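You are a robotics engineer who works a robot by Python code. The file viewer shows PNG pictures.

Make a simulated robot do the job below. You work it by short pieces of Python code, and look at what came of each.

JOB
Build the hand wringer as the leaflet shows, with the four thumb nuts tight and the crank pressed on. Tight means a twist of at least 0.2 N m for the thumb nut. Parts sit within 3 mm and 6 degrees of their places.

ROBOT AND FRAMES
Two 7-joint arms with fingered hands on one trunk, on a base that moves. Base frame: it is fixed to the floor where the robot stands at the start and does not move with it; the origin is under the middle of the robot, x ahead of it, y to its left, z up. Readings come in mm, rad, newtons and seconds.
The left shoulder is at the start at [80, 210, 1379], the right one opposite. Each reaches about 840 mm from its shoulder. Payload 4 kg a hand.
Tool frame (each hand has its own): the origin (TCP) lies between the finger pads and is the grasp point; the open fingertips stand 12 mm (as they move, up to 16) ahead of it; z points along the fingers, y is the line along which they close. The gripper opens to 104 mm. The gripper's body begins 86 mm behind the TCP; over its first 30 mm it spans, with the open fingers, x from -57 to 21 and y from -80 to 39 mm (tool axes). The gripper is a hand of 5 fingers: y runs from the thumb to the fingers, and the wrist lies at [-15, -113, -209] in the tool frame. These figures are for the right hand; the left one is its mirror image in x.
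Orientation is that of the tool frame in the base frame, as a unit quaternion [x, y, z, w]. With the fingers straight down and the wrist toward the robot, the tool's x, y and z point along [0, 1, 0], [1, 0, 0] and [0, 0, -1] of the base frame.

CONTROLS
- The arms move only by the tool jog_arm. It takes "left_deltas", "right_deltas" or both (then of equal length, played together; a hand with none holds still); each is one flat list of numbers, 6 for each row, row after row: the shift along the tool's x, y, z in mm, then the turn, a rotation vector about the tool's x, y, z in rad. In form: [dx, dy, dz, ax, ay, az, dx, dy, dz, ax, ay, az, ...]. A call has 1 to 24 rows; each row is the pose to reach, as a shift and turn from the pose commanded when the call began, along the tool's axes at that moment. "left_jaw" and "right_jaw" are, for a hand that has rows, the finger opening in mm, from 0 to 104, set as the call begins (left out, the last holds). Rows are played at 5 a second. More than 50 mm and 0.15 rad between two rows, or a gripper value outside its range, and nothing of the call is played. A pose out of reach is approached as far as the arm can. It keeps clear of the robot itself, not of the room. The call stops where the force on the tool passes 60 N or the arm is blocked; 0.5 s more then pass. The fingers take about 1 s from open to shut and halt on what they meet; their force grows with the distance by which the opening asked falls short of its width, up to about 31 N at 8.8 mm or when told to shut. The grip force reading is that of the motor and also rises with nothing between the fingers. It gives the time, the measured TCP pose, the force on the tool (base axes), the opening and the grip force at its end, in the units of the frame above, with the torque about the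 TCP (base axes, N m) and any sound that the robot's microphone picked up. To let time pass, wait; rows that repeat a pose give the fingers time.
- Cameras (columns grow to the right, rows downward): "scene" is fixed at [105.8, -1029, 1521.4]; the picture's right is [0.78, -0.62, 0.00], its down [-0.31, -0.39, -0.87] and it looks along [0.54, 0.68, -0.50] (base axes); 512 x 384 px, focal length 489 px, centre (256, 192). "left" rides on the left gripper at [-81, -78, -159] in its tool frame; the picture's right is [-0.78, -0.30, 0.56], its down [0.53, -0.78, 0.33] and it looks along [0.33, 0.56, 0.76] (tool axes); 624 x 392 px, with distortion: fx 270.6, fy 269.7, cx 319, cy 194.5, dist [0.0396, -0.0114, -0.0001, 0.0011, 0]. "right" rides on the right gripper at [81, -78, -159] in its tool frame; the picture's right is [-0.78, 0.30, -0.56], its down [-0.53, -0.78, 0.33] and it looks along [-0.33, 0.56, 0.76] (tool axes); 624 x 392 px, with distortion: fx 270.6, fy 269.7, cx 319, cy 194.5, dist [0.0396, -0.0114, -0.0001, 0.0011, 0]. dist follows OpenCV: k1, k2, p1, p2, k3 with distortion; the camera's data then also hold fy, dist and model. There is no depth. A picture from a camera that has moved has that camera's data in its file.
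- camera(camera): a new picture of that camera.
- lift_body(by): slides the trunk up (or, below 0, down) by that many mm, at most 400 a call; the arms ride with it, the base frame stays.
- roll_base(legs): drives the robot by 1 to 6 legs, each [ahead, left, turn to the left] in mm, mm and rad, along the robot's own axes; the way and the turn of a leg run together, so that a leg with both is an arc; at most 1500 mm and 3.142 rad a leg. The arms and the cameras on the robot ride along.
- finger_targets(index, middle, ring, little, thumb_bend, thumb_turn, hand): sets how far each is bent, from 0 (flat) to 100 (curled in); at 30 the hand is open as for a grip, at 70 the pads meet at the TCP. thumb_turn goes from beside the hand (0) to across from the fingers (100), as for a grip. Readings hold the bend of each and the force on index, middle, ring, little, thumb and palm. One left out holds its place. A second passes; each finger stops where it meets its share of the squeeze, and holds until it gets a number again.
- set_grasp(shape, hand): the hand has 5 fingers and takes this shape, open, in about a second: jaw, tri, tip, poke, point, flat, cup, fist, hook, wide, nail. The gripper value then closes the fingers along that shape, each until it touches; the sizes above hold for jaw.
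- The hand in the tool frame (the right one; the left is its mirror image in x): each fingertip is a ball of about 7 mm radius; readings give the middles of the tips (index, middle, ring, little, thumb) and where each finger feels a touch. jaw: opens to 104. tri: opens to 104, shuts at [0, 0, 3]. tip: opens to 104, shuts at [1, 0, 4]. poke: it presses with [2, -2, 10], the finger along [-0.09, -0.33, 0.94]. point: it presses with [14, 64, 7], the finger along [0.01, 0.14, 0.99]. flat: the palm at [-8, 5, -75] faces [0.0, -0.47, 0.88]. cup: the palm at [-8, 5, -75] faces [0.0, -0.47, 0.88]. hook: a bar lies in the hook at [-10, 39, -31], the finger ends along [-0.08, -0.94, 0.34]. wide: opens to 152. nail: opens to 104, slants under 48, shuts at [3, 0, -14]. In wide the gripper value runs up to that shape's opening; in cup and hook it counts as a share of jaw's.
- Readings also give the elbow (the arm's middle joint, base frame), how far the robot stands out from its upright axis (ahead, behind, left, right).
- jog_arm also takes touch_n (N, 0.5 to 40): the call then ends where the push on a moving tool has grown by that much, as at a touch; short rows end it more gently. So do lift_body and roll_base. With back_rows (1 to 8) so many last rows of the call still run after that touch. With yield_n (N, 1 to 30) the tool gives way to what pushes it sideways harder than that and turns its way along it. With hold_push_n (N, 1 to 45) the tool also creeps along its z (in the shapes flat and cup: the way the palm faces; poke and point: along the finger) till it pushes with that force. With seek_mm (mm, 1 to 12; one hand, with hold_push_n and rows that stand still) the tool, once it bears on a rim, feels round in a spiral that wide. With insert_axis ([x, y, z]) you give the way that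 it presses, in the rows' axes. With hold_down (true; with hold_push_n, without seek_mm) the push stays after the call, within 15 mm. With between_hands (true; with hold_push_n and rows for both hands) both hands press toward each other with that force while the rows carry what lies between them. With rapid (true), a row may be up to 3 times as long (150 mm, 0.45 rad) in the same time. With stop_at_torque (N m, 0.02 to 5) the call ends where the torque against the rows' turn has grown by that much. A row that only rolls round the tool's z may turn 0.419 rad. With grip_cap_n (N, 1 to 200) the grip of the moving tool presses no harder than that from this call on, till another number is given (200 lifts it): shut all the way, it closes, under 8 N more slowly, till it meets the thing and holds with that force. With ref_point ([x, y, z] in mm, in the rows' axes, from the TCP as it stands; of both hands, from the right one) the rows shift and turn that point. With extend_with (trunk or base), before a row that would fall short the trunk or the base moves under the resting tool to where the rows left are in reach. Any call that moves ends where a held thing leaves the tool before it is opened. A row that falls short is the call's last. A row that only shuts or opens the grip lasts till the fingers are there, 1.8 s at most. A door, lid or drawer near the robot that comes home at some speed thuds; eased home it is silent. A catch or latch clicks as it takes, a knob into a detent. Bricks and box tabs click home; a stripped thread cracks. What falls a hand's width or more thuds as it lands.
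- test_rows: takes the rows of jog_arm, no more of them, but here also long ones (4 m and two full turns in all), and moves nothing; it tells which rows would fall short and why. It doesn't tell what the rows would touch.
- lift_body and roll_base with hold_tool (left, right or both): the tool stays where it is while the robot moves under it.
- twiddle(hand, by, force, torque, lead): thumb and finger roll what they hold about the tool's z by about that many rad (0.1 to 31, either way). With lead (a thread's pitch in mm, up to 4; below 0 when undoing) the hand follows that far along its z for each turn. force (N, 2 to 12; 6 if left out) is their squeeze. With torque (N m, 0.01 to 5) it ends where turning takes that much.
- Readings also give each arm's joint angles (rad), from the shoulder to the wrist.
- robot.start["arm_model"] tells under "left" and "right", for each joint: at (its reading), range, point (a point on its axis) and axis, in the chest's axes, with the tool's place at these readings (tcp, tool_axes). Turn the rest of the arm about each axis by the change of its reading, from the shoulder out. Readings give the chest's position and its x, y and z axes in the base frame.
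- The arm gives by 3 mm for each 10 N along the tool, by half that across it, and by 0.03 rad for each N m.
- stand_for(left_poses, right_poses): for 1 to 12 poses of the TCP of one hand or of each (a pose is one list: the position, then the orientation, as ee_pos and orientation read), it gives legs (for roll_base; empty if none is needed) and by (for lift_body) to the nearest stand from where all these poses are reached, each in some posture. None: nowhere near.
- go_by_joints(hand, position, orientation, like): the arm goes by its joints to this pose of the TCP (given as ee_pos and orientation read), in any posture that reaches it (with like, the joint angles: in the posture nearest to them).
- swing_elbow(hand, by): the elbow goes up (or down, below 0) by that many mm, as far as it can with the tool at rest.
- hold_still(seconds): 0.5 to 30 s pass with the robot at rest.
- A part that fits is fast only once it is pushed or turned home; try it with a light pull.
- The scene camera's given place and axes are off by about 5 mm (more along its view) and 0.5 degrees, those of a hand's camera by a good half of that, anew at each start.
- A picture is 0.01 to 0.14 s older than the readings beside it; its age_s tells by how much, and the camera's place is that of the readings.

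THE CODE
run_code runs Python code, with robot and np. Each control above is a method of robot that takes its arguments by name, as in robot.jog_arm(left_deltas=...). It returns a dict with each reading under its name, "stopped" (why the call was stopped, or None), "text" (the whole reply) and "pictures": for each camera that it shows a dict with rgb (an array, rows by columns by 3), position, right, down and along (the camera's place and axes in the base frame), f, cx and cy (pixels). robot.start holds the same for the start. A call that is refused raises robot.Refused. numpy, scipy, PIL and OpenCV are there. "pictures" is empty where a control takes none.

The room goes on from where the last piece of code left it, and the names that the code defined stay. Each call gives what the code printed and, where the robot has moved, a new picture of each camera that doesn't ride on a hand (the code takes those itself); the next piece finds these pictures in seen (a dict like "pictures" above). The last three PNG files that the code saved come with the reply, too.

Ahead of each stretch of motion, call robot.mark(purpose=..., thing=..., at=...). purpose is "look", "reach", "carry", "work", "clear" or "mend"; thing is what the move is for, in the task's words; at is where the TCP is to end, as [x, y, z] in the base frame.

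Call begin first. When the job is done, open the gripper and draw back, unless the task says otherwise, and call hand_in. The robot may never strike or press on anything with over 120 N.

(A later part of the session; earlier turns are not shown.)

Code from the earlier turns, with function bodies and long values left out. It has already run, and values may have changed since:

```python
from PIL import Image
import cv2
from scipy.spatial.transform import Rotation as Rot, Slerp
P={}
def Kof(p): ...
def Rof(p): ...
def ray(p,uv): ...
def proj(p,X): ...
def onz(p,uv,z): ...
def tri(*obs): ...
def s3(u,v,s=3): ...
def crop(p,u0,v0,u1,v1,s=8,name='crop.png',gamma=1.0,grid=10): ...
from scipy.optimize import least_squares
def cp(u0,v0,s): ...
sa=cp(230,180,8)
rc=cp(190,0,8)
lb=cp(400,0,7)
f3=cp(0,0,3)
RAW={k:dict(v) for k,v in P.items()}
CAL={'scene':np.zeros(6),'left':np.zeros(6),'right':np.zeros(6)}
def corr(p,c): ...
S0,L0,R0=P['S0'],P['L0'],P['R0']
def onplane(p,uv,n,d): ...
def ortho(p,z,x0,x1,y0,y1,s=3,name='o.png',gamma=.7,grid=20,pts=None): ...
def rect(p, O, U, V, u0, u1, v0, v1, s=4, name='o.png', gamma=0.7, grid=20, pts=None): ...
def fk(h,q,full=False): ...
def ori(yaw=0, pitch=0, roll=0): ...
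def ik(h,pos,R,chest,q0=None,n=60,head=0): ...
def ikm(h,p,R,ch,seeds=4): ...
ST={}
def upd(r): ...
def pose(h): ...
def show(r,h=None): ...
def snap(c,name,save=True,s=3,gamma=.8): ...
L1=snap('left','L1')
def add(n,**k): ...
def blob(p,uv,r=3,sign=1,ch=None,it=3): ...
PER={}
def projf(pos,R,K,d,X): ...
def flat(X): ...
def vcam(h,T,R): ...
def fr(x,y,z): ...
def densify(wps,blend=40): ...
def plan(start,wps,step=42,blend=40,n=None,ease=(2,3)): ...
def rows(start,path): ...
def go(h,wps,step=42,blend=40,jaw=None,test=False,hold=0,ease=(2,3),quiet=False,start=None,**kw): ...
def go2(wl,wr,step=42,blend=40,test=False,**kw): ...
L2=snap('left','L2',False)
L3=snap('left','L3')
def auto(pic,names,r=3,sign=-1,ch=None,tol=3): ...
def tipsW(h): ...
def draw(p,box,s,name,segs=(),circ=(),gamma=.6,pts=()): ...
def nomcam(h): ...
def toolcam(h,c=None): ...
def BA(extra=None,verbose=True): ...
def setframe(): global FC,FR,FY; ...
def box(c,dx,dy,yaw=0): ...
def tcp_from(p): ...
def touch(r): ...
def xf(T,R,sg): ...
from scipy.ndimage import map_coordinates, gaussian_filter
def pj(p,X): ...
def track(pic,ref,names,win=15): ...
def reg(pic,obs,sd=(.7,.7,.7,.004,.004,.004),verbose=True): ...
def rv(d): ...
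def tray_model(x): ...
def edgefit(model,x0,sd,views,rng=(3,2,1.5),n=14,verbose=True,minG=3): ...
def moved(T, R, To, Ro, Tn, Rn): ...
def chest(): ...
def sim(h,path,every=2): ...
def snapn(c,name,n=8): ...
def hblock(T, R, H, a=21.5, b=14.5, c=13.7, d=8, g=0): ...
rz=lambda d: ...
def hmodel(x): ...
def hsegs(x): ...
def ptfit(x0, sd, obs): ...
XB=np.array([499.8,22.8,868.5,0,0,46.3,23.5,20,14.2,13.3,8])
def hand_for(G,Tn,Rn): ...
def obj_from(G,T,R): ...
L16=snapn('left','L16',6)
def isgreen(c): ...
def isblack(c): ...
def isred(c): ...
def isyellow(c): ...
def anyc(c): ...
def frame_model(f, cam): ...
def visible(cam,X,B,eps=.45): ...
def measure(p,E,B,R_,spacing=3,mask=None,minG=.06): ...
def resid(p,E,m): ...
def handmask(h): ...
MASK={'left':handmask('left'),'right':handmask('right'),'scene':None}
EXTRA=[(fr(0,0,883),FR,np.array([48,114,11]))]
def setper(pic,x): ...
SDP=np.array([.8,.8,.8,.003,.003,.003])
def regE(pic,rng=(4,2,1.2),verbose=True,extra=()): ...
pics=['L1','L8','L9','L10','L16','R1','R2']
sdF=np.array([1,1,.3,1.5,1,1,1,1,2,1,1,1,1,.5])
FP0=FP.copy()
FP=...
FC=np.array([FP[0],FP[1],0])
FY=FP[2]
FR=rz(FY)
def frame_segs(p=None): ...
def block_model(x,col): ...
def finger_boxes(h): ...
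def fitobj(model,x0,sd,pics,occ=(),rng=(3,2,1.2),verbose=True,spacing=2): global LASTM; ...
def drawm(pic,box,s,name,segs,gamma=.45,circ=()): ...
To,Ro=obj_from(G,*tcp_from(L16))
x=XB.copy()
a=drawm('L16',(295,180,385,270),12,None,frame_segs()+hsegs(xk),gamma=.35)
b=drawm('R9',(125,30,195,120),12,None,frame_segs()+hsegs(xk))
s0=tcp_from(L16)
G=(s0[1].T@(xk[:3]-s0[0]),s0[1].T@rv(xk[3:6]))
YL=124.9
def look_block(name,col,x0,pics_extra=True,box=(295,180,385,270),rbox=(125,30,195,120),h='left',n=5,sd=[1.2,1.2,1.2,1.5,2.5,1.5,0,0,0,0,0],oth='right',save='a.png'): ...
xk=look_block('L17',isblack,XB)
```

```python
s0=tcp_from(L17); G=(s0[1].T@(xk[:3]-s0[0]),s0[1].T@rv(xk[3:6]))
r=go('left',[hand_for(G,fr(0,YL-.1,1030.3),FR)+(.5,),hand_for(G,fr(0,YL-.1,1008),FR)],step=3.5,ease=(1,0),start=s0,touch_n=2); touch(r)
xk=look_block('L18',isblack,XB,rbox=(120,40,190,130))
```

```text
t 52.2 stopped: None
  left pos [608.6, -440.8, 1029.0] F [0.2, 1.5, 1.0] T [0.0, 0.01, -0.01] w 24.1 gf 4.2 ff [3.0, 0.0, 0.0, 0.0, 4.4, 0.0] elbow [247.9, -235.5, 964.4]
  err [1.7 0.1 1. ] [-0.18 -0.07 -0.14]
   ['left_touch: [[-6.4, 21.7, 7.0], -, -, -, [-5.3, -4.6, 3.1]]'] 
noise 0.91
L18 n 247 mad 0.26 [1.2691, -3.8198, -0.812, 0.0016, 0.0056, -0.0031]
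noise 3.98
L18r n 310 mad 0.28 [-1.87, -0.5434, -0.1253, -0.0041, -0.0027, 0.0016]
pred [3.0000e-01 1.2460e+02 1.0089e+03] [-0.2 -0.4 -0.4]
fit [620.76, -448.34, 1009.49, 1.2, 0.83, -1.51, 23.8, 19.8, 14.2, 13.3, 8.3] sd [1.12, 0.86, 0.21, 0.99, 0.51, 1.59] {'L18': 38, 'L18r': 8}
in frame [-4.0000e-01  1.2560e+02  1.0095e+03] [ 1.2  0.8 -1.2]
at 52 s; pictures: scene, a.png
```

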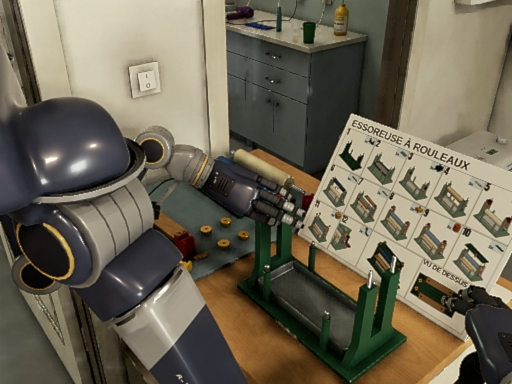

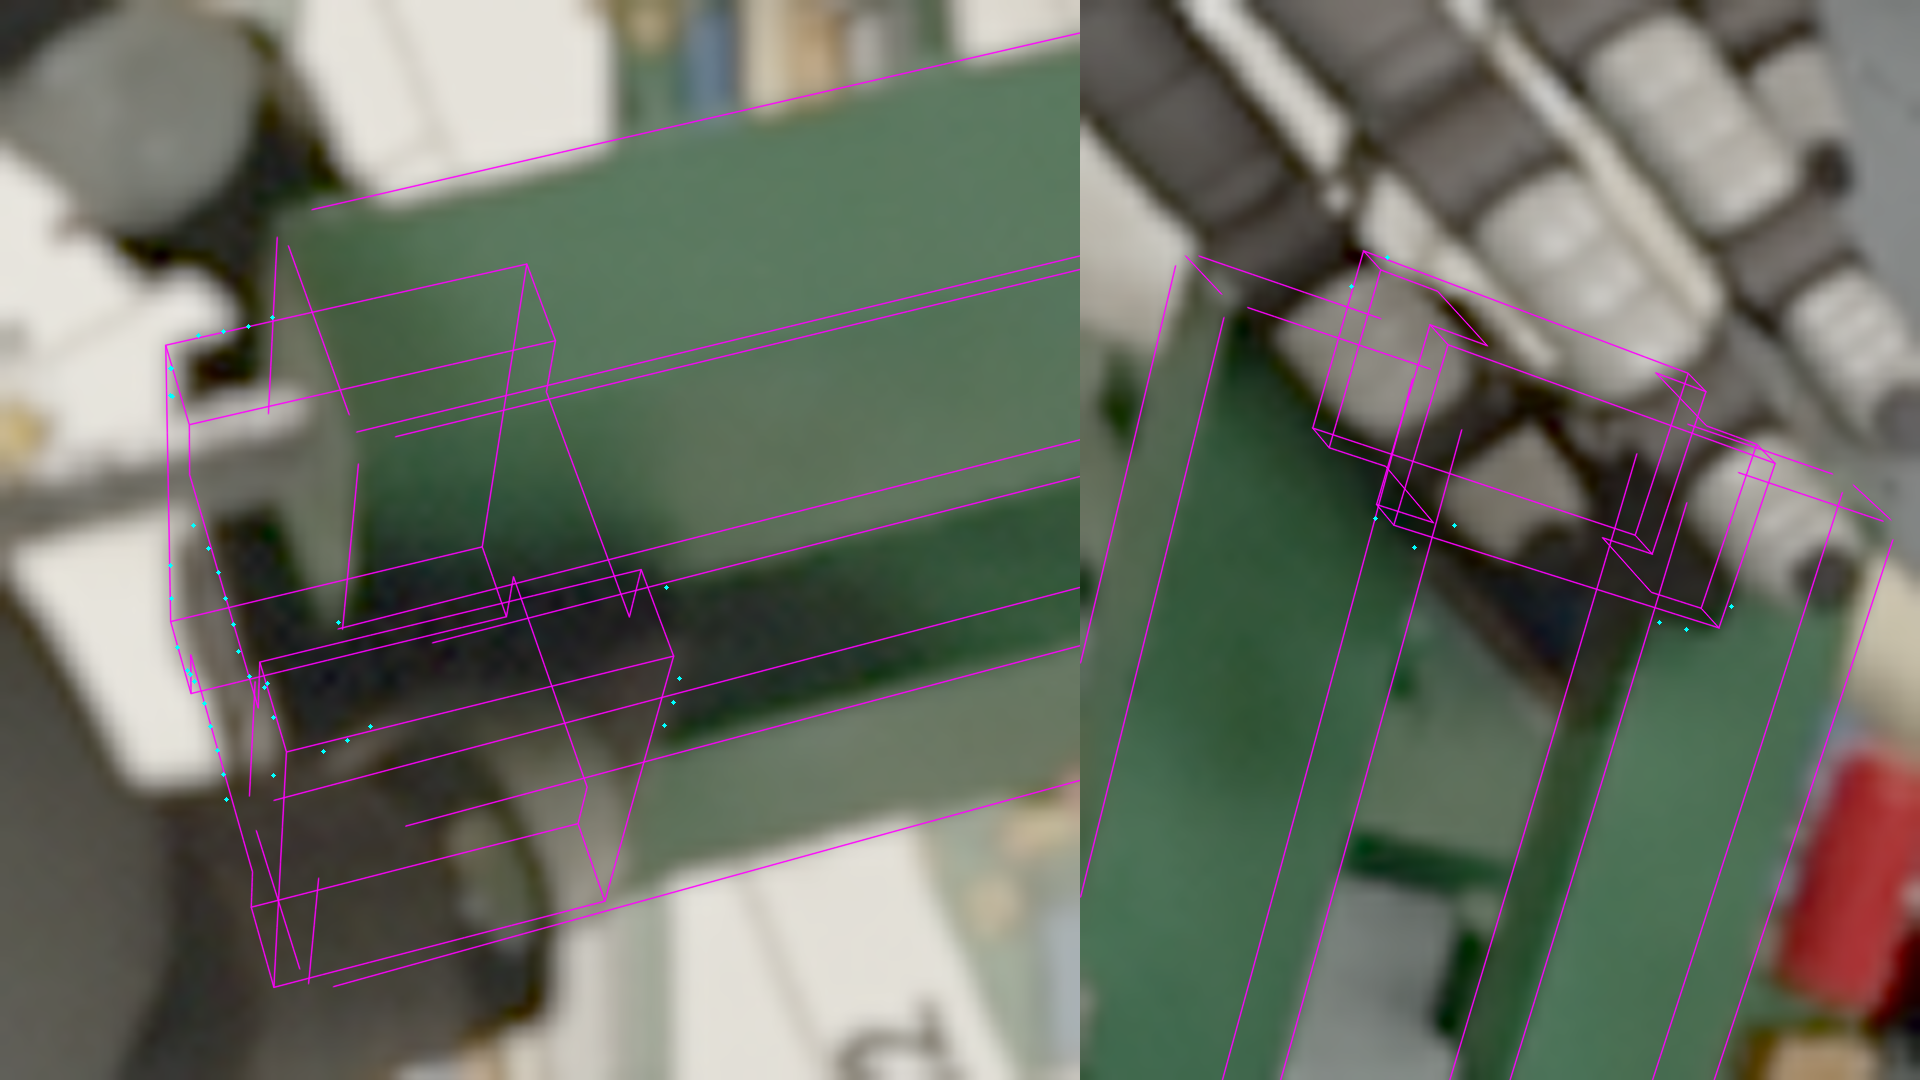

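```python
T,R=pose('left'); pcT=np.array([-6,8.6,5.2]); pw=T+R@pcT+[-.3,.6,0]; t0=np.degrees(np.arccos(-R[2,2])); print(t0,pw)
def piv(pw,R,dt,z):
    Rn=Rot.from_rotvec(FR[:,1]*np.radians(-dt)).as_matrix()@R; return np.array([pw[0],pw[1],z])-Rn@pcT,Rn
w=[piv(pw,R,(68-t0)*f,z)+(3,) for f,z in[(.25,1014),(.5,1008),(.75,1003),(1,998)]]+[piv(pw,R,68-t0,975)]
p=go('left',w[:-1]+[piv(pw,R,68-t0,936)],step=10,test=True)
r=go('left',w,step=8,touch_n=3.5,ease=(1,1)); touch(r)
L19=snap('left','L19',gamma=.5); R10=snap('right','R10',gamma=.55)
```

```text
52.565704186275326 [ 608.87514964 -448.87141054 1021.15934684]
16 rows; every row is in reach
left fingertips at the last pose, as now bent (base frame): [[609.0, -469.0, 934.0], [607.0, -525.0, 955.0], [609.0, -521.0, 975.0], [604.0, -489.0, 992.0], [606.0, -430.0, 937.0]]
t 55.0 stopped: None
  left pos [605.3, -441.3, 982.9] F [1.0, -1.1, 0.6] T [-0.01, 0.02, -0.02] w 24.2 gf 3.9 ff [3.6, 0.0, 0.0, 0.1, 3.3, 0.1] elbow [193.3, -154.2, 961.3]
  err [-0.9 -1.1  0.5] [0.08 0.34 0.19]
   ['left_touch: [[-6.7, 23.5, 7.4], -, -, -, [-4.5, -4.6, 2.6]]']
at 55 s; pictures: scene, left.png, right.png
```

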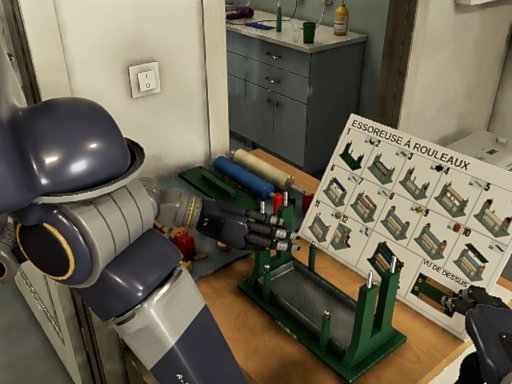

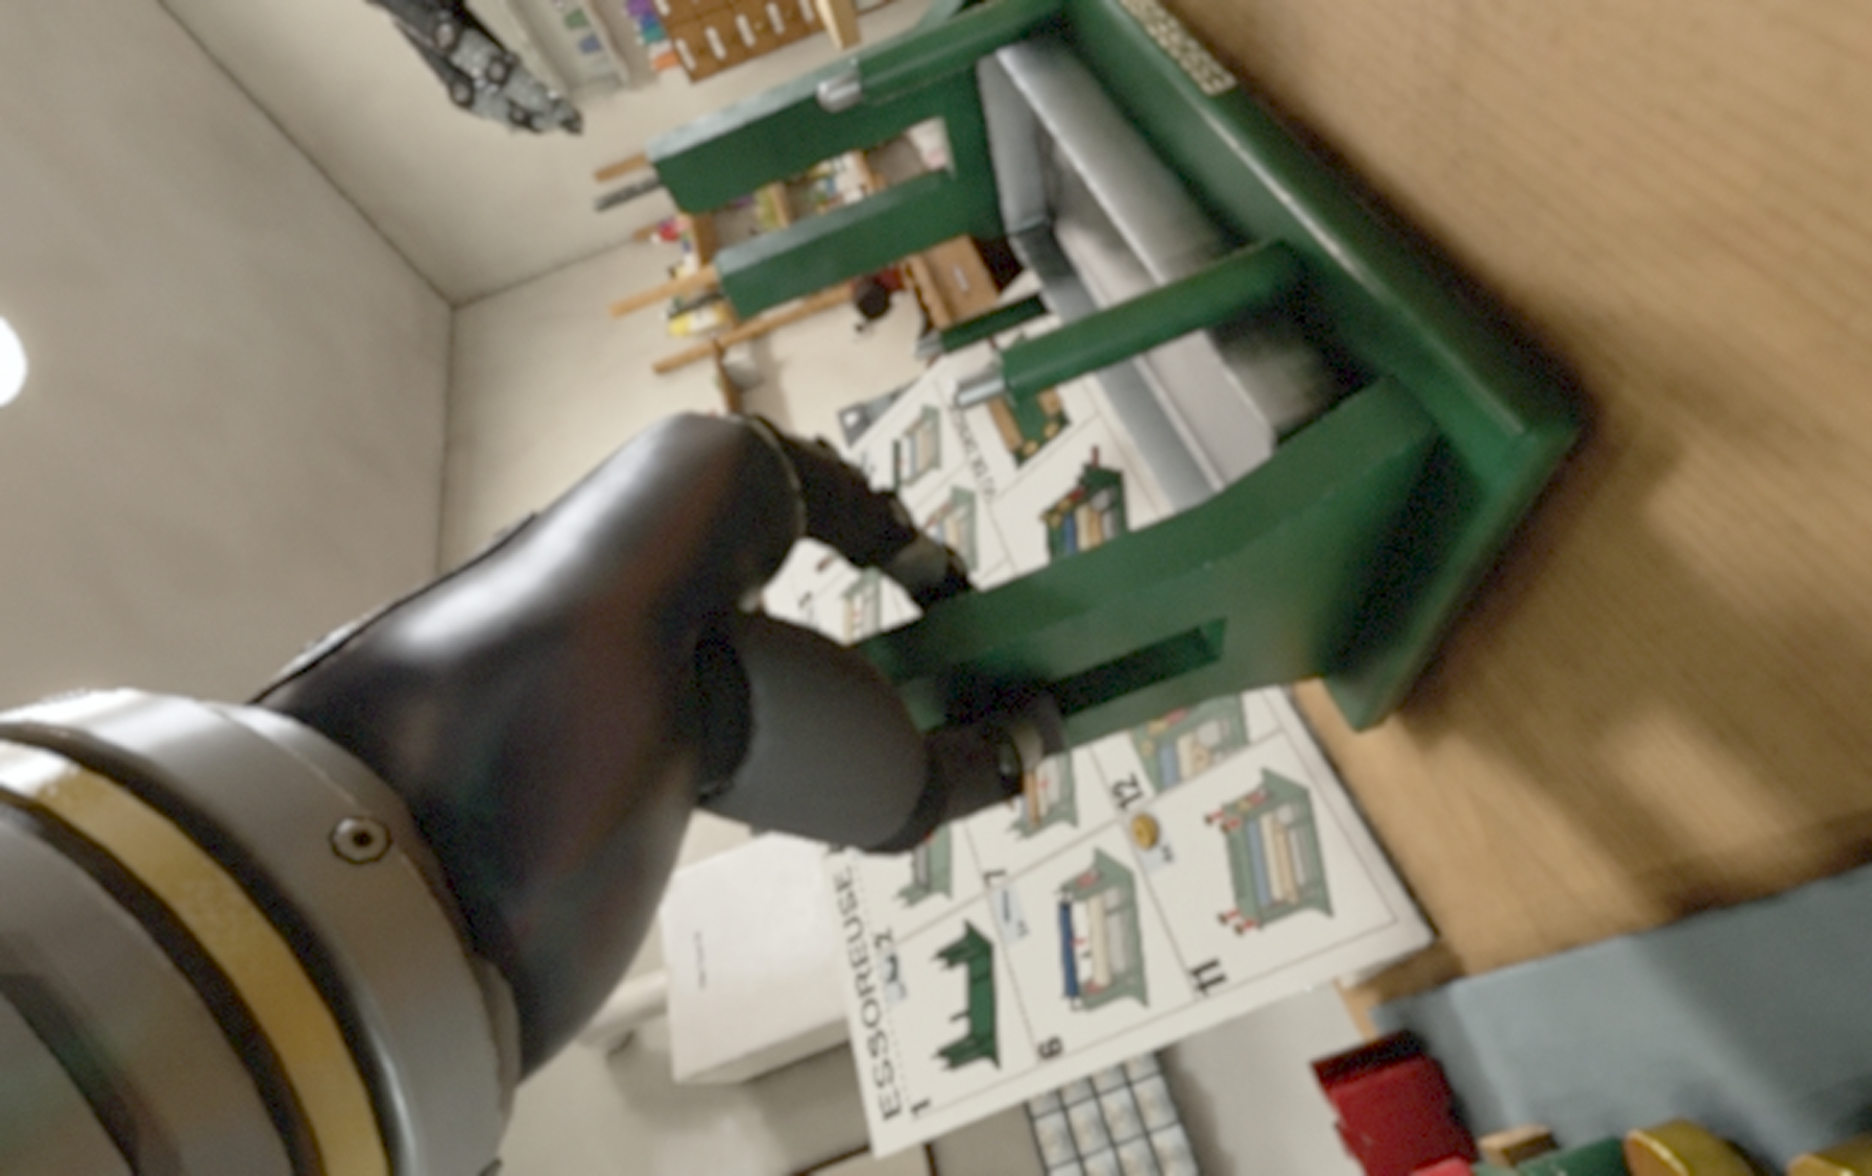

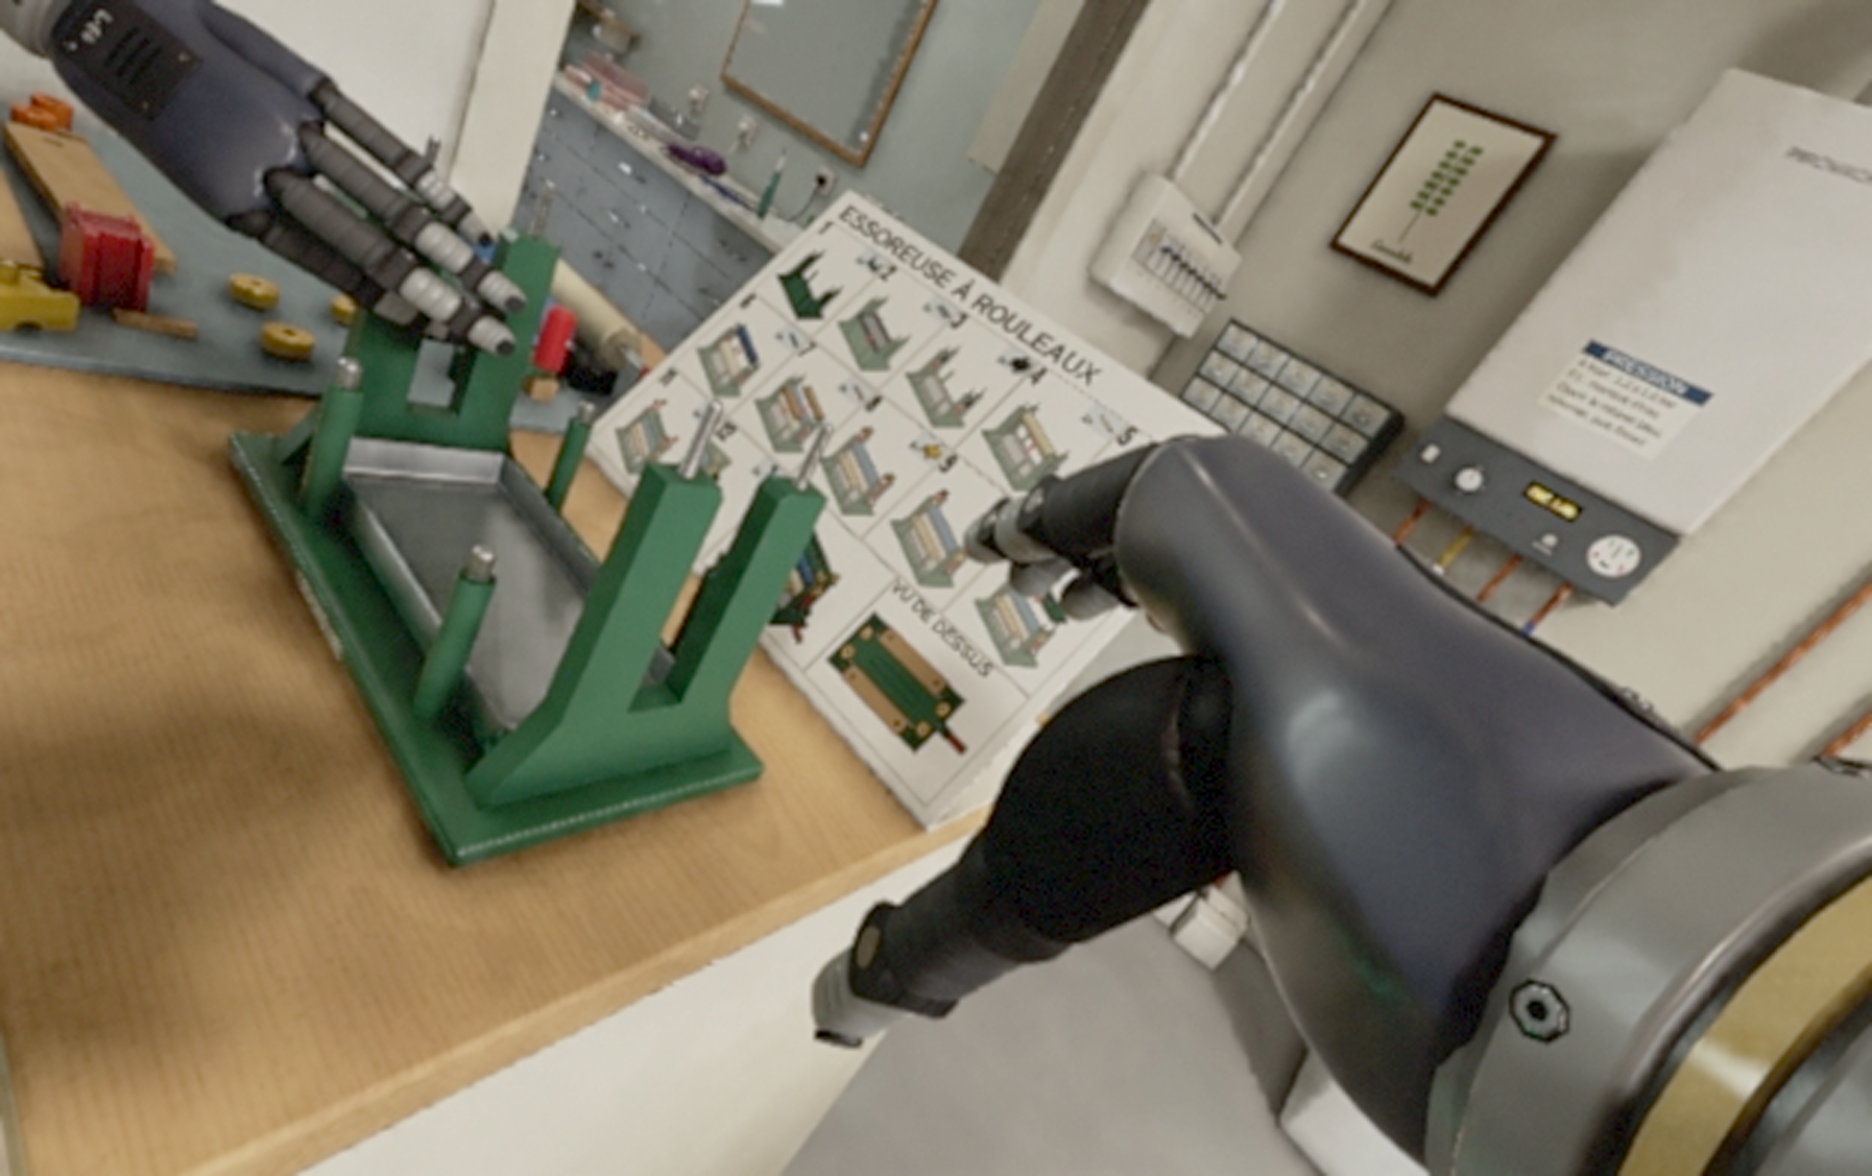

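```python
T,R=pose('left')
r=go('left',[(T+[.6,-.3,-52],R)],step=5,touch_n=2.5,ease=(0,0)); touch(r)
T,R=pose('left'); print(T+R@pcT)
L20=snap('left','L20',gamma=.5); R10=snap('right','R10',False); draw(R10,(60,40,230,200),7,'a.png',segs=hblock(fr(0,YL,914.7),FR,23.8,19.8,14.2,13.3,8.3),gamma=.45);
```

```text
t 57.9 stopped: stopped in row 11 (left hand): the force on the tool changed by as much as was asked; the commanded pose now lies on the row's line, as far along as the tool got
  left pos [606.3, -441.2, 936.2] F [0.7, 0.3, 1.1] T [-0.09, 0.14, 0.03] w 24.4 gf 4.8 ff [3.0, 2.0, 0.0, 0.0, 4.1, 0.1] elbow [184.2, -143.4, 963.9]
  err [0.4 0.4 5.3] [-0.26  0.09 -0.03]
   ['left_touch: [[-6.9, 21.8, 7.4], [2.4, 59.8, -49.0], -, -, [-5.3, -5.2, 2.9]]'] 
[ 608.90831211 -449.89731565  928.81397208]
at 58 s; pictures: scene, left.png, a.png
```

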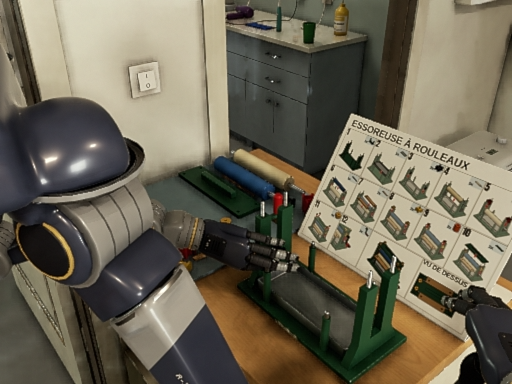

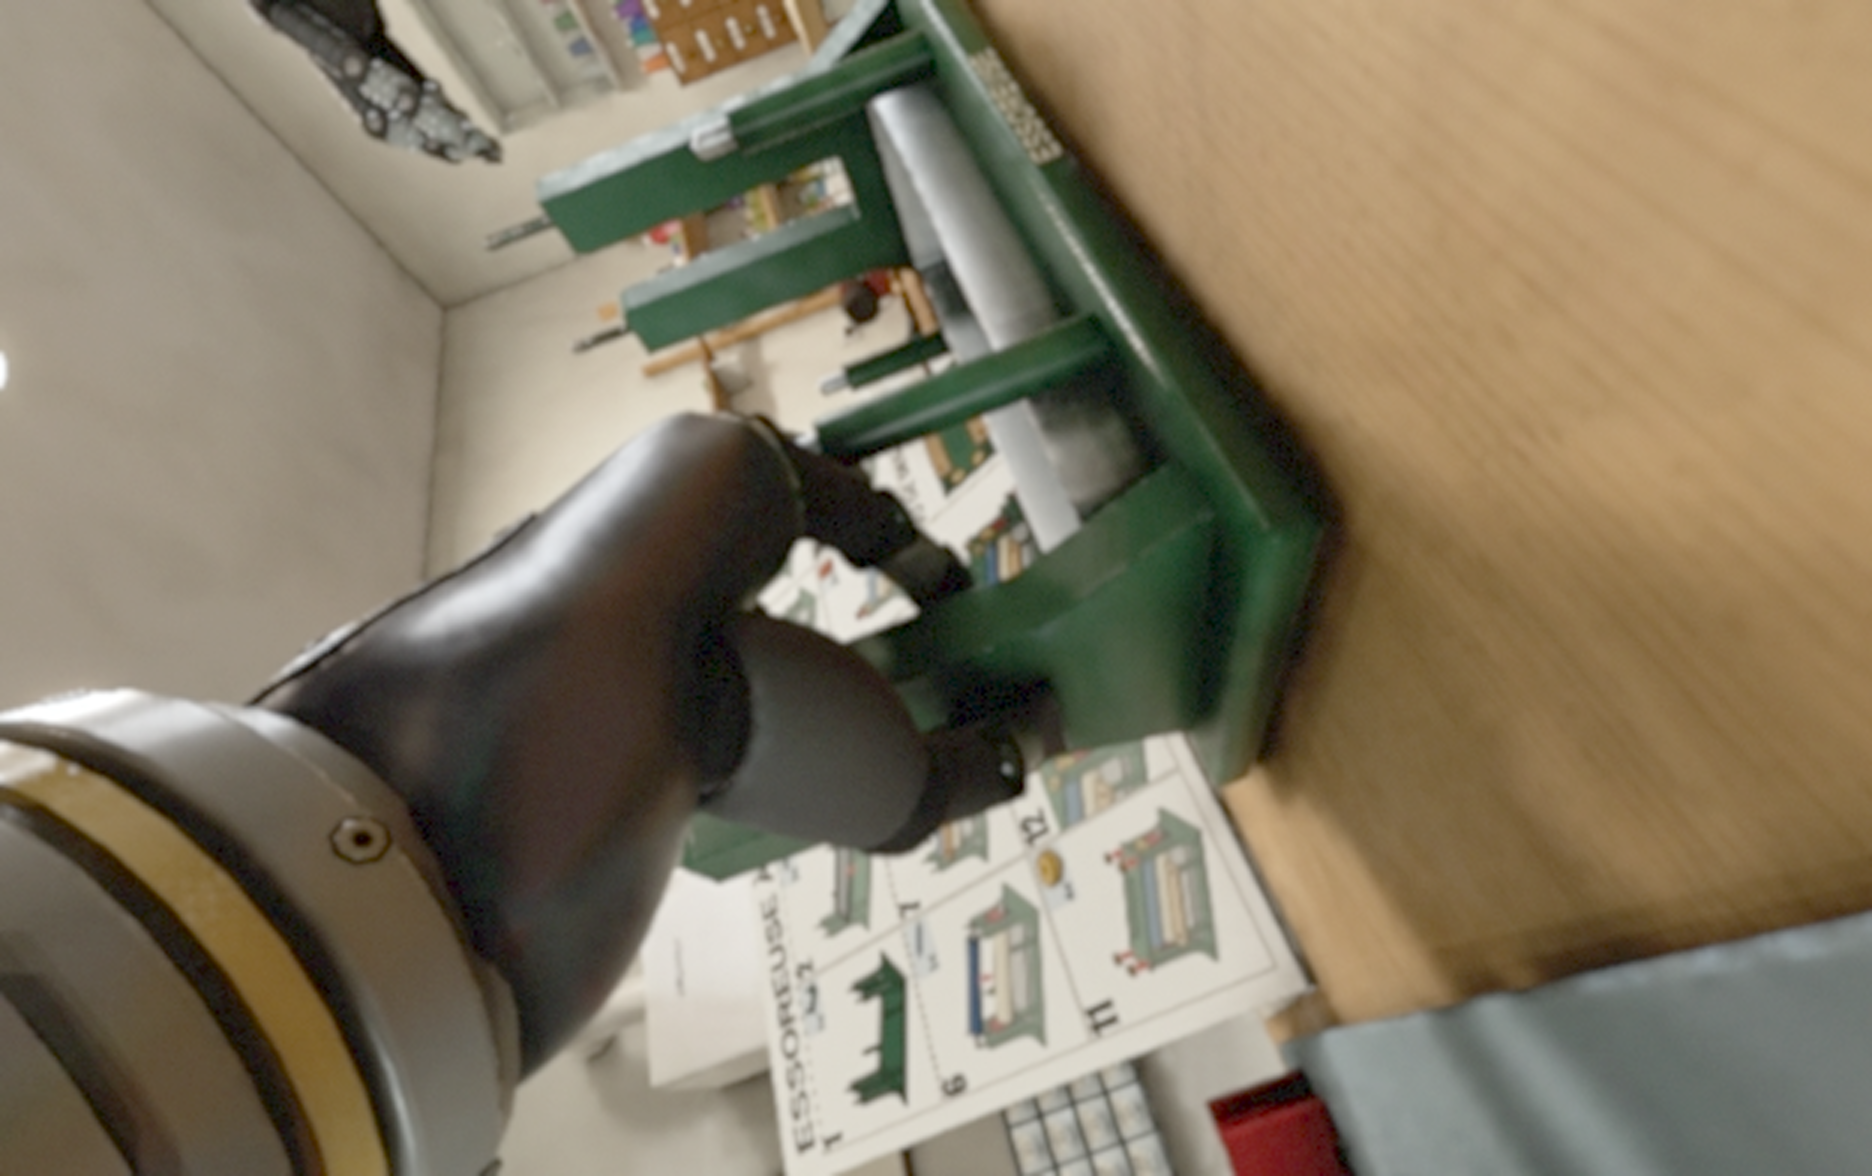

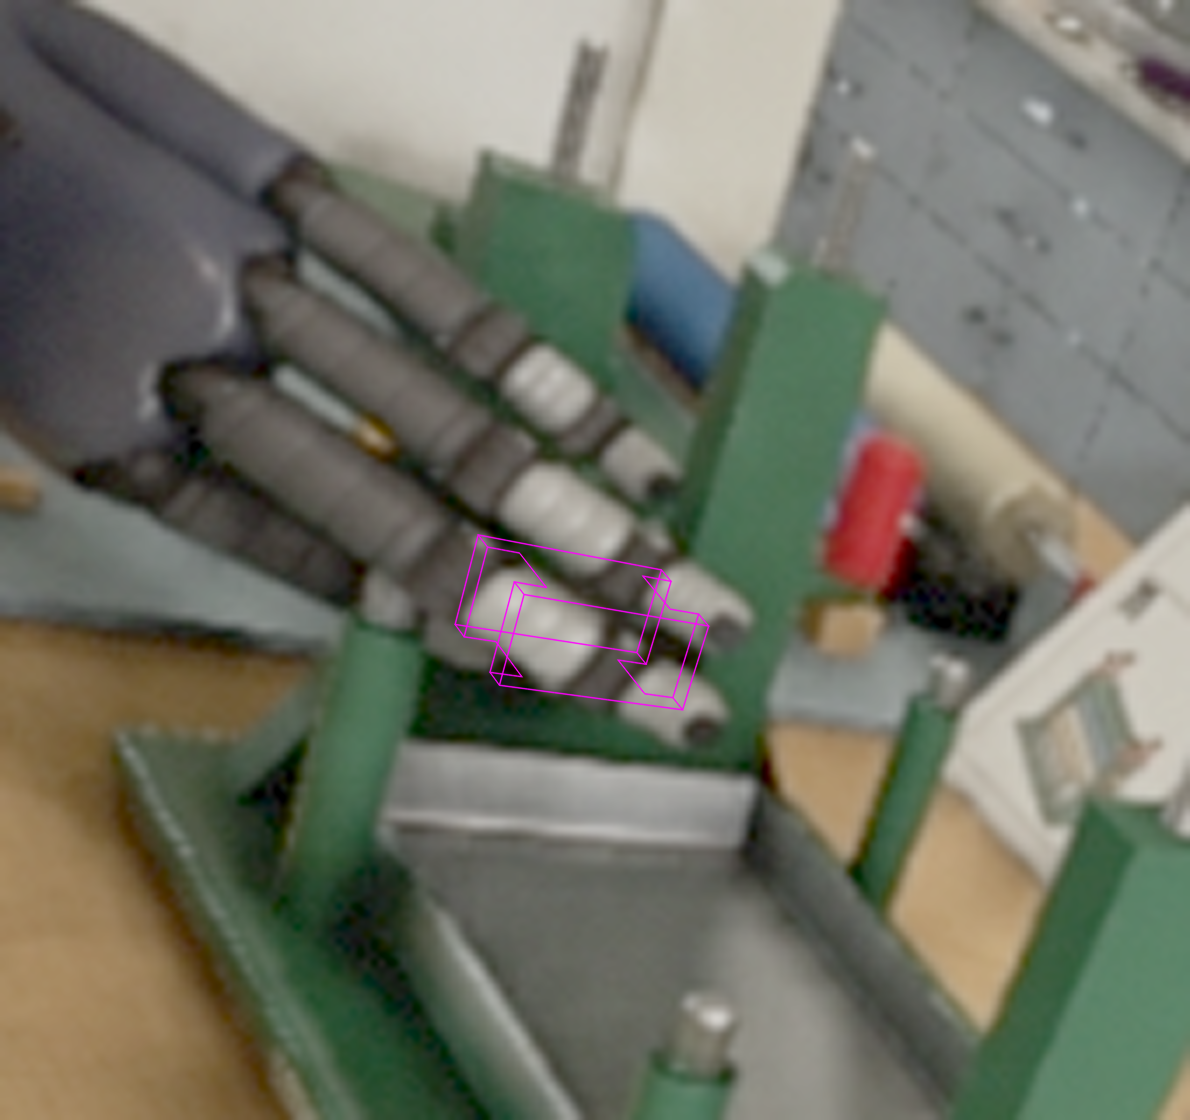

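```python
robot.mark(purpose='clear',thing='black bearing block',at=[540,-440,1000])
r=upd(robot.finger_targets(index=57,thumb_bend=57,hand='left')); show(r,'left'); touch(r); print(r['left_fingertips'])
xb2=fitobj(lambda x,c:block_model(x,isblack),[817,-267.5,868.5,0,0,0,23.8,19.8,14.2,13.3,8.3],[3,3,.5,0,0,3,0,0,0,0,0],['L0','R0','L2','L3','L1'])
XR=[835,-322,868.5,0,0,50,45,20,14.3,13.3,8.2]
sg=hsegs(xb2)+hsegs(np.array(XR))
def around(pic,X,rad,size=620,**k):
    p=P[pic]; u=pj(p,X); h=int(rad*p['f']/np.linalg.norm(np.array(X)-p['position'])); H,Wd=p['rgb'].shape[:2]
    u0=int(np.clip(u[0]-h,0,Wd-2*h)); v0=int(np.clip(u[1]-h,0,H-2*h)); s=size/(2*h); print(pic,'cp(%d,%d,%.3f)'%(u0,v0,s))
    return cv2.resize(draw(p,(u0,v0,u0+2*h,v0+2*h),s,None,**k),(size,size))
ims=[around(i,[820,-285,890],75,segs=sg,gamma=.42) for i in['L0','R0','L2','L3','L1','S0']]
Image.fromarray(np.vstack([np.hstack(ims[:3]),np.hstack(ims[3:])])).save('a.png')
```

```text
t 59.1 stopped: None
  left pos [606.6, -441.5, 936.2] F [1.2, -0.5, 0.5] T [-0.05, 0.04, 0.0] w 41.4 gf 1.1 ff [0.0, 1.1, 0.0, 0.1, 0.0, 0.1] elbow [184.2, -143.4, 963.9]
   ['left_touch: [-, [4.6, 59.0, -49.7], -, -, -]'] 
[[-5.4, 28.6, 7.1], [10.9, 84.2, -3.2], [30.3, 79.8, -8.4], [43.6, 47.8, -20.1], [-3.6, -26.9, 3.1]]
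fit [820.78, -267.26, 867.45, 0.0, 0.0, 0.78, 23.8, 19.8, 14.2, 13.3, 8.3] sd [0.41, 0.17, 0.43, 0.46] {'L0': 44, 'R0': 36, 'L2': 44, 'L3': 34, 'L1': 38}
L0 cp(442,0,9.394)
R0 cp(267,24,10.690)
L2 cp(433,26,7.045)
L3 cp(412,0,5.849)
L1 cp(267,167,7.750)
S0 cp(260,172,10.333)
at 59 s; pictures: scene, a.png
```

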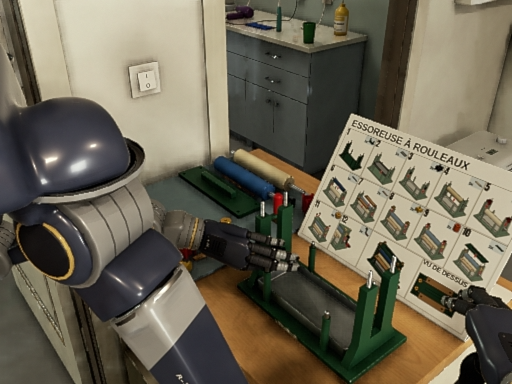

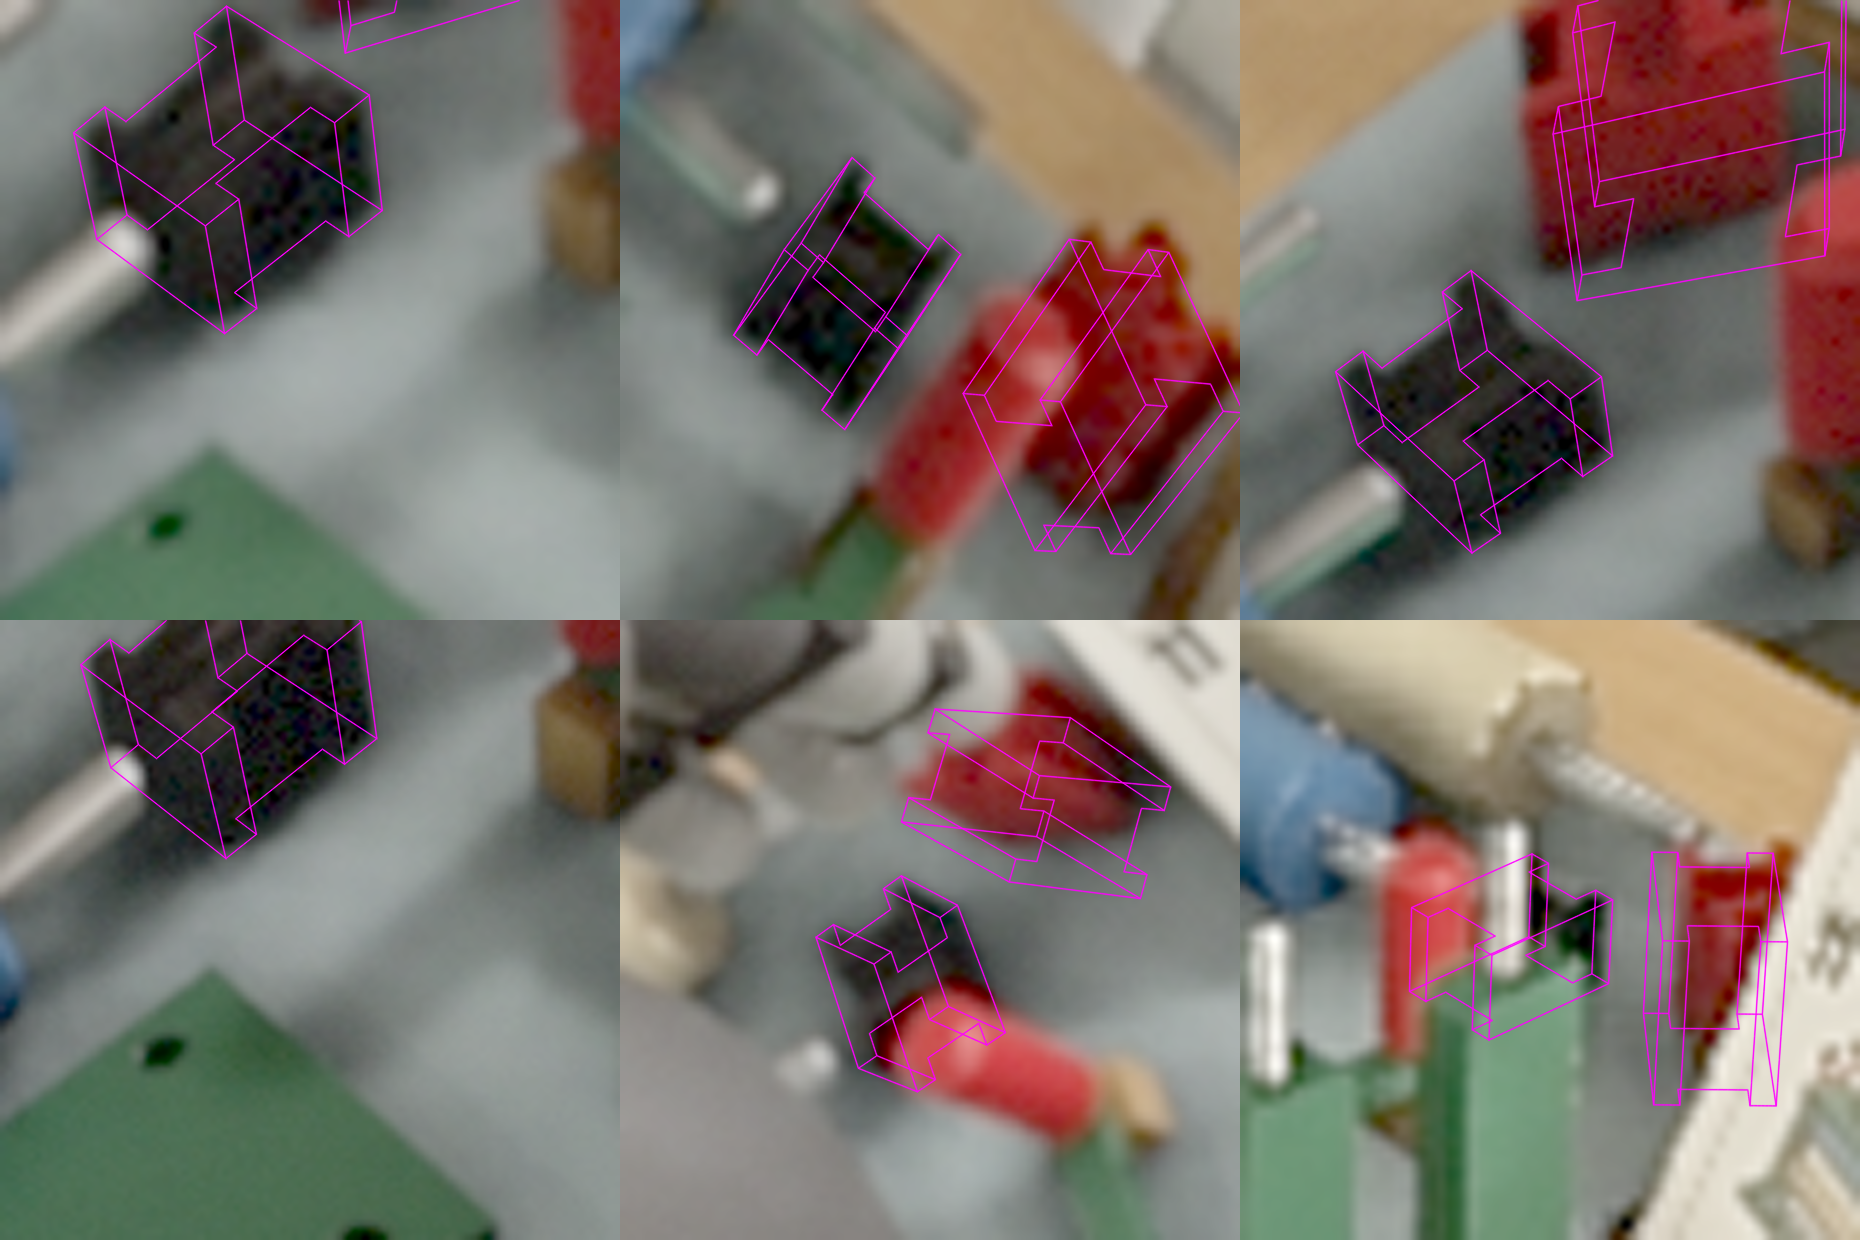

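```python
def isblue(c): return (c[:,2]>c[:,0]*1.5)&(c[:,2]>25)
def iscream(c): return (c[:,0]>c[:,2]*1.2)&(c[:,1]>c[:,0]*.86)&(c[:,0]>50)
def cyl_edges(A,B,r,cam,col,caps=True,inset=1.5):
    A,B=np.array(A,float),np.array(B,float); ax=(B-A)/np.linalg.norm(B-A); v=cam-A; v-=ax*(v@ax); D=np.linalg.norm(v); v/=D; n=np.cross(ax,v); sn=min(r/D,.99); cs=np.sqrt(1-sn*sn)
    E=[(A+ax*inset+r*(s*cs*n+sn*v),B-ax*inset+r*(s*cs*n+sn*v),col) for s in(1,-1)]
    if caps:
        for C,sg in((A,-1),(B,1)):
            front=(cam-C)@ax*sg>0; th=np.radians([-60,-30,0,30,60])+(np.pi if front else 0); q=[C+r*(np.cos(t)*v+np.sin(t)*n) for t in th]
            E+=[(a,b,col) for a,b in zip(q,q[1:])]
    return E
def cyl_box(A,B,r):
    A,B=np.array(A,float),np.array(B,float); ax=(B-A)/np.linalg.norm(B-A); e=np.cross(ax,[.01,.02,1] if abs(ax[2])<.9 else [1,0,0]); e/=np.linalg.norm(e); return ((A+B)/2,np.array([ax,e,np.cross(ax,e)]).T,np.array([np.linalg.norm(B-A)/2,r*.7,r*.7]))
def roller_model(x,cam,col):
    T=x[:3];ax=rv(x[3:6])[:,1];r,hl,rj,l1,l2=x[6:11]
    E=cyl_edges(T-ax*hl,T+ax*hl,r,cam,col)+cyl_edges(T+ax*(hl+4),T+ax*l1,rj,cam,anyc)[:2]+cyl_edges(T+ax*(hl+4),T+ax*l1,rj,cam,anyc)[6:]+cyl_edges(T-ax*l2,T-ax*(hl+4),rj,cam,anyc)[:6]
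    return E,[cyl_box(T-ax*(hl-.5),T+ax*(hl-.5),r*1.2)]
def rsegs(x,pic): return [e[:2] for e in roller_model(x,P[pic]['position'],anyc)[0]]
xbl=fitobj(lambda x,c:roller_model(x,c,isblue),[812,-102,889,0,0,0,21,112,6,142,142],[4,4,3,0,0,1,2,3,1,3,3],['L0','R0','L2','L3','S0','L4'],rng=(4,3,2,1.2))
xcr=fitobj(lambda x,c:roller_model(x,c,iscream),[875,-102,889,0,0,0,21,112,6,142,168],[8,4,3,0,0,1,2,3,1,3,3],['L0','R0','L2','L3','S0'],[cyl_box(xbl[:3]-[0,112,0],xbl[:3]+[0,112,0],26)],rng=(5,3,2,1.2))
xr2=fitobj(lambda x,c:block_model(x,isred),[848,-318,868,0,0,55,45,20,14.3,13.3,8.2],[6,6,.5,0,0,10,3,0,0,0,0],['L0','R0','L2','L1','S0'],rng=(5,4,3,2,1.2))
print('crank top',tri((R0,rc(918,448)),(S0,sa(385,122)),(L2,f3(1567,170)),(L1,f3(930,665))),'hub',tri((R0,rc(748,675)),(L0,lb(955,180)),(L2,f3(1662,335)),(L3,f3(1712,75))))
ims=[around(i,[835,-275,890],90,segs=hsegs(xb2)+hsegs(xr2)+rsegs(xbl,i)+rsegs(xcr,i),gamma=.42) for i in['L0','R0','L2','L3','L1','S0']]
Image.fromarray(np.vstack([np.hstack(ims[:3]),np.hstack(ims[3:])])).save('a.png')
```

```text
fit [809.57, -103.73, 890.23, 0.0, 0.0, -0.42, 21.18, 108.1, 5.25, 141.42, 140.78] sd [0.63, 0.2, 0.62, 0.11, 0.31, 0.26, 0.11, 0.86, 0.45] {'L0': 48, 'R0': 23, 'L2': 61, 'L3': 50, 'S0': 14, 'L4': 30}
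fit [882.36, -103.33, 889.96, 0.0, 0.0, 0.15, 20.31, 108.91, 4.1, 142.0, 168.0] sd [0.86, 0.21, 0.7, 0.12, 0.29, 0.32, 0.12, 3.0, 3.0] {'L0': 47, 'R0': 28, 'L2': 61, 'L3': 63, 'S0': 22}
fit [850.01, -321.48, 867.82, 0.0, 0.0, 61.04, 42.77, 20.0, 14.3, 13.3, 8.2] sd [0.29, 0.18, 0.57, 0.51, 0.65] {'L0': 0, 'R0': 40, 'L2': 88, 'L1': 46, 'S0': 26}
crank top (array([ 762.5, -301.9,  938.8]), [array([0.8, 0.1]), array([0.3, 0.9]), array([-0.1,  0.3]), array([-1.5,  0.7])]) hub (array([ 708.6, -298.8,  893.8]), [array([ 1. , -0.3]), array([-0.3,  0.4]), array([0.2, 1. ]), array([-0.6,  0.9])])
L0 cp(424,0,7.750)
R0 cp(261,12,9.118)
L2 cp(411,17,5.962)
L3 cp(385,0,5.000)
L1 cp(254,156,6.596)
S0 cp(257,163,8.857)
at 59 s; pictures: a.png
```

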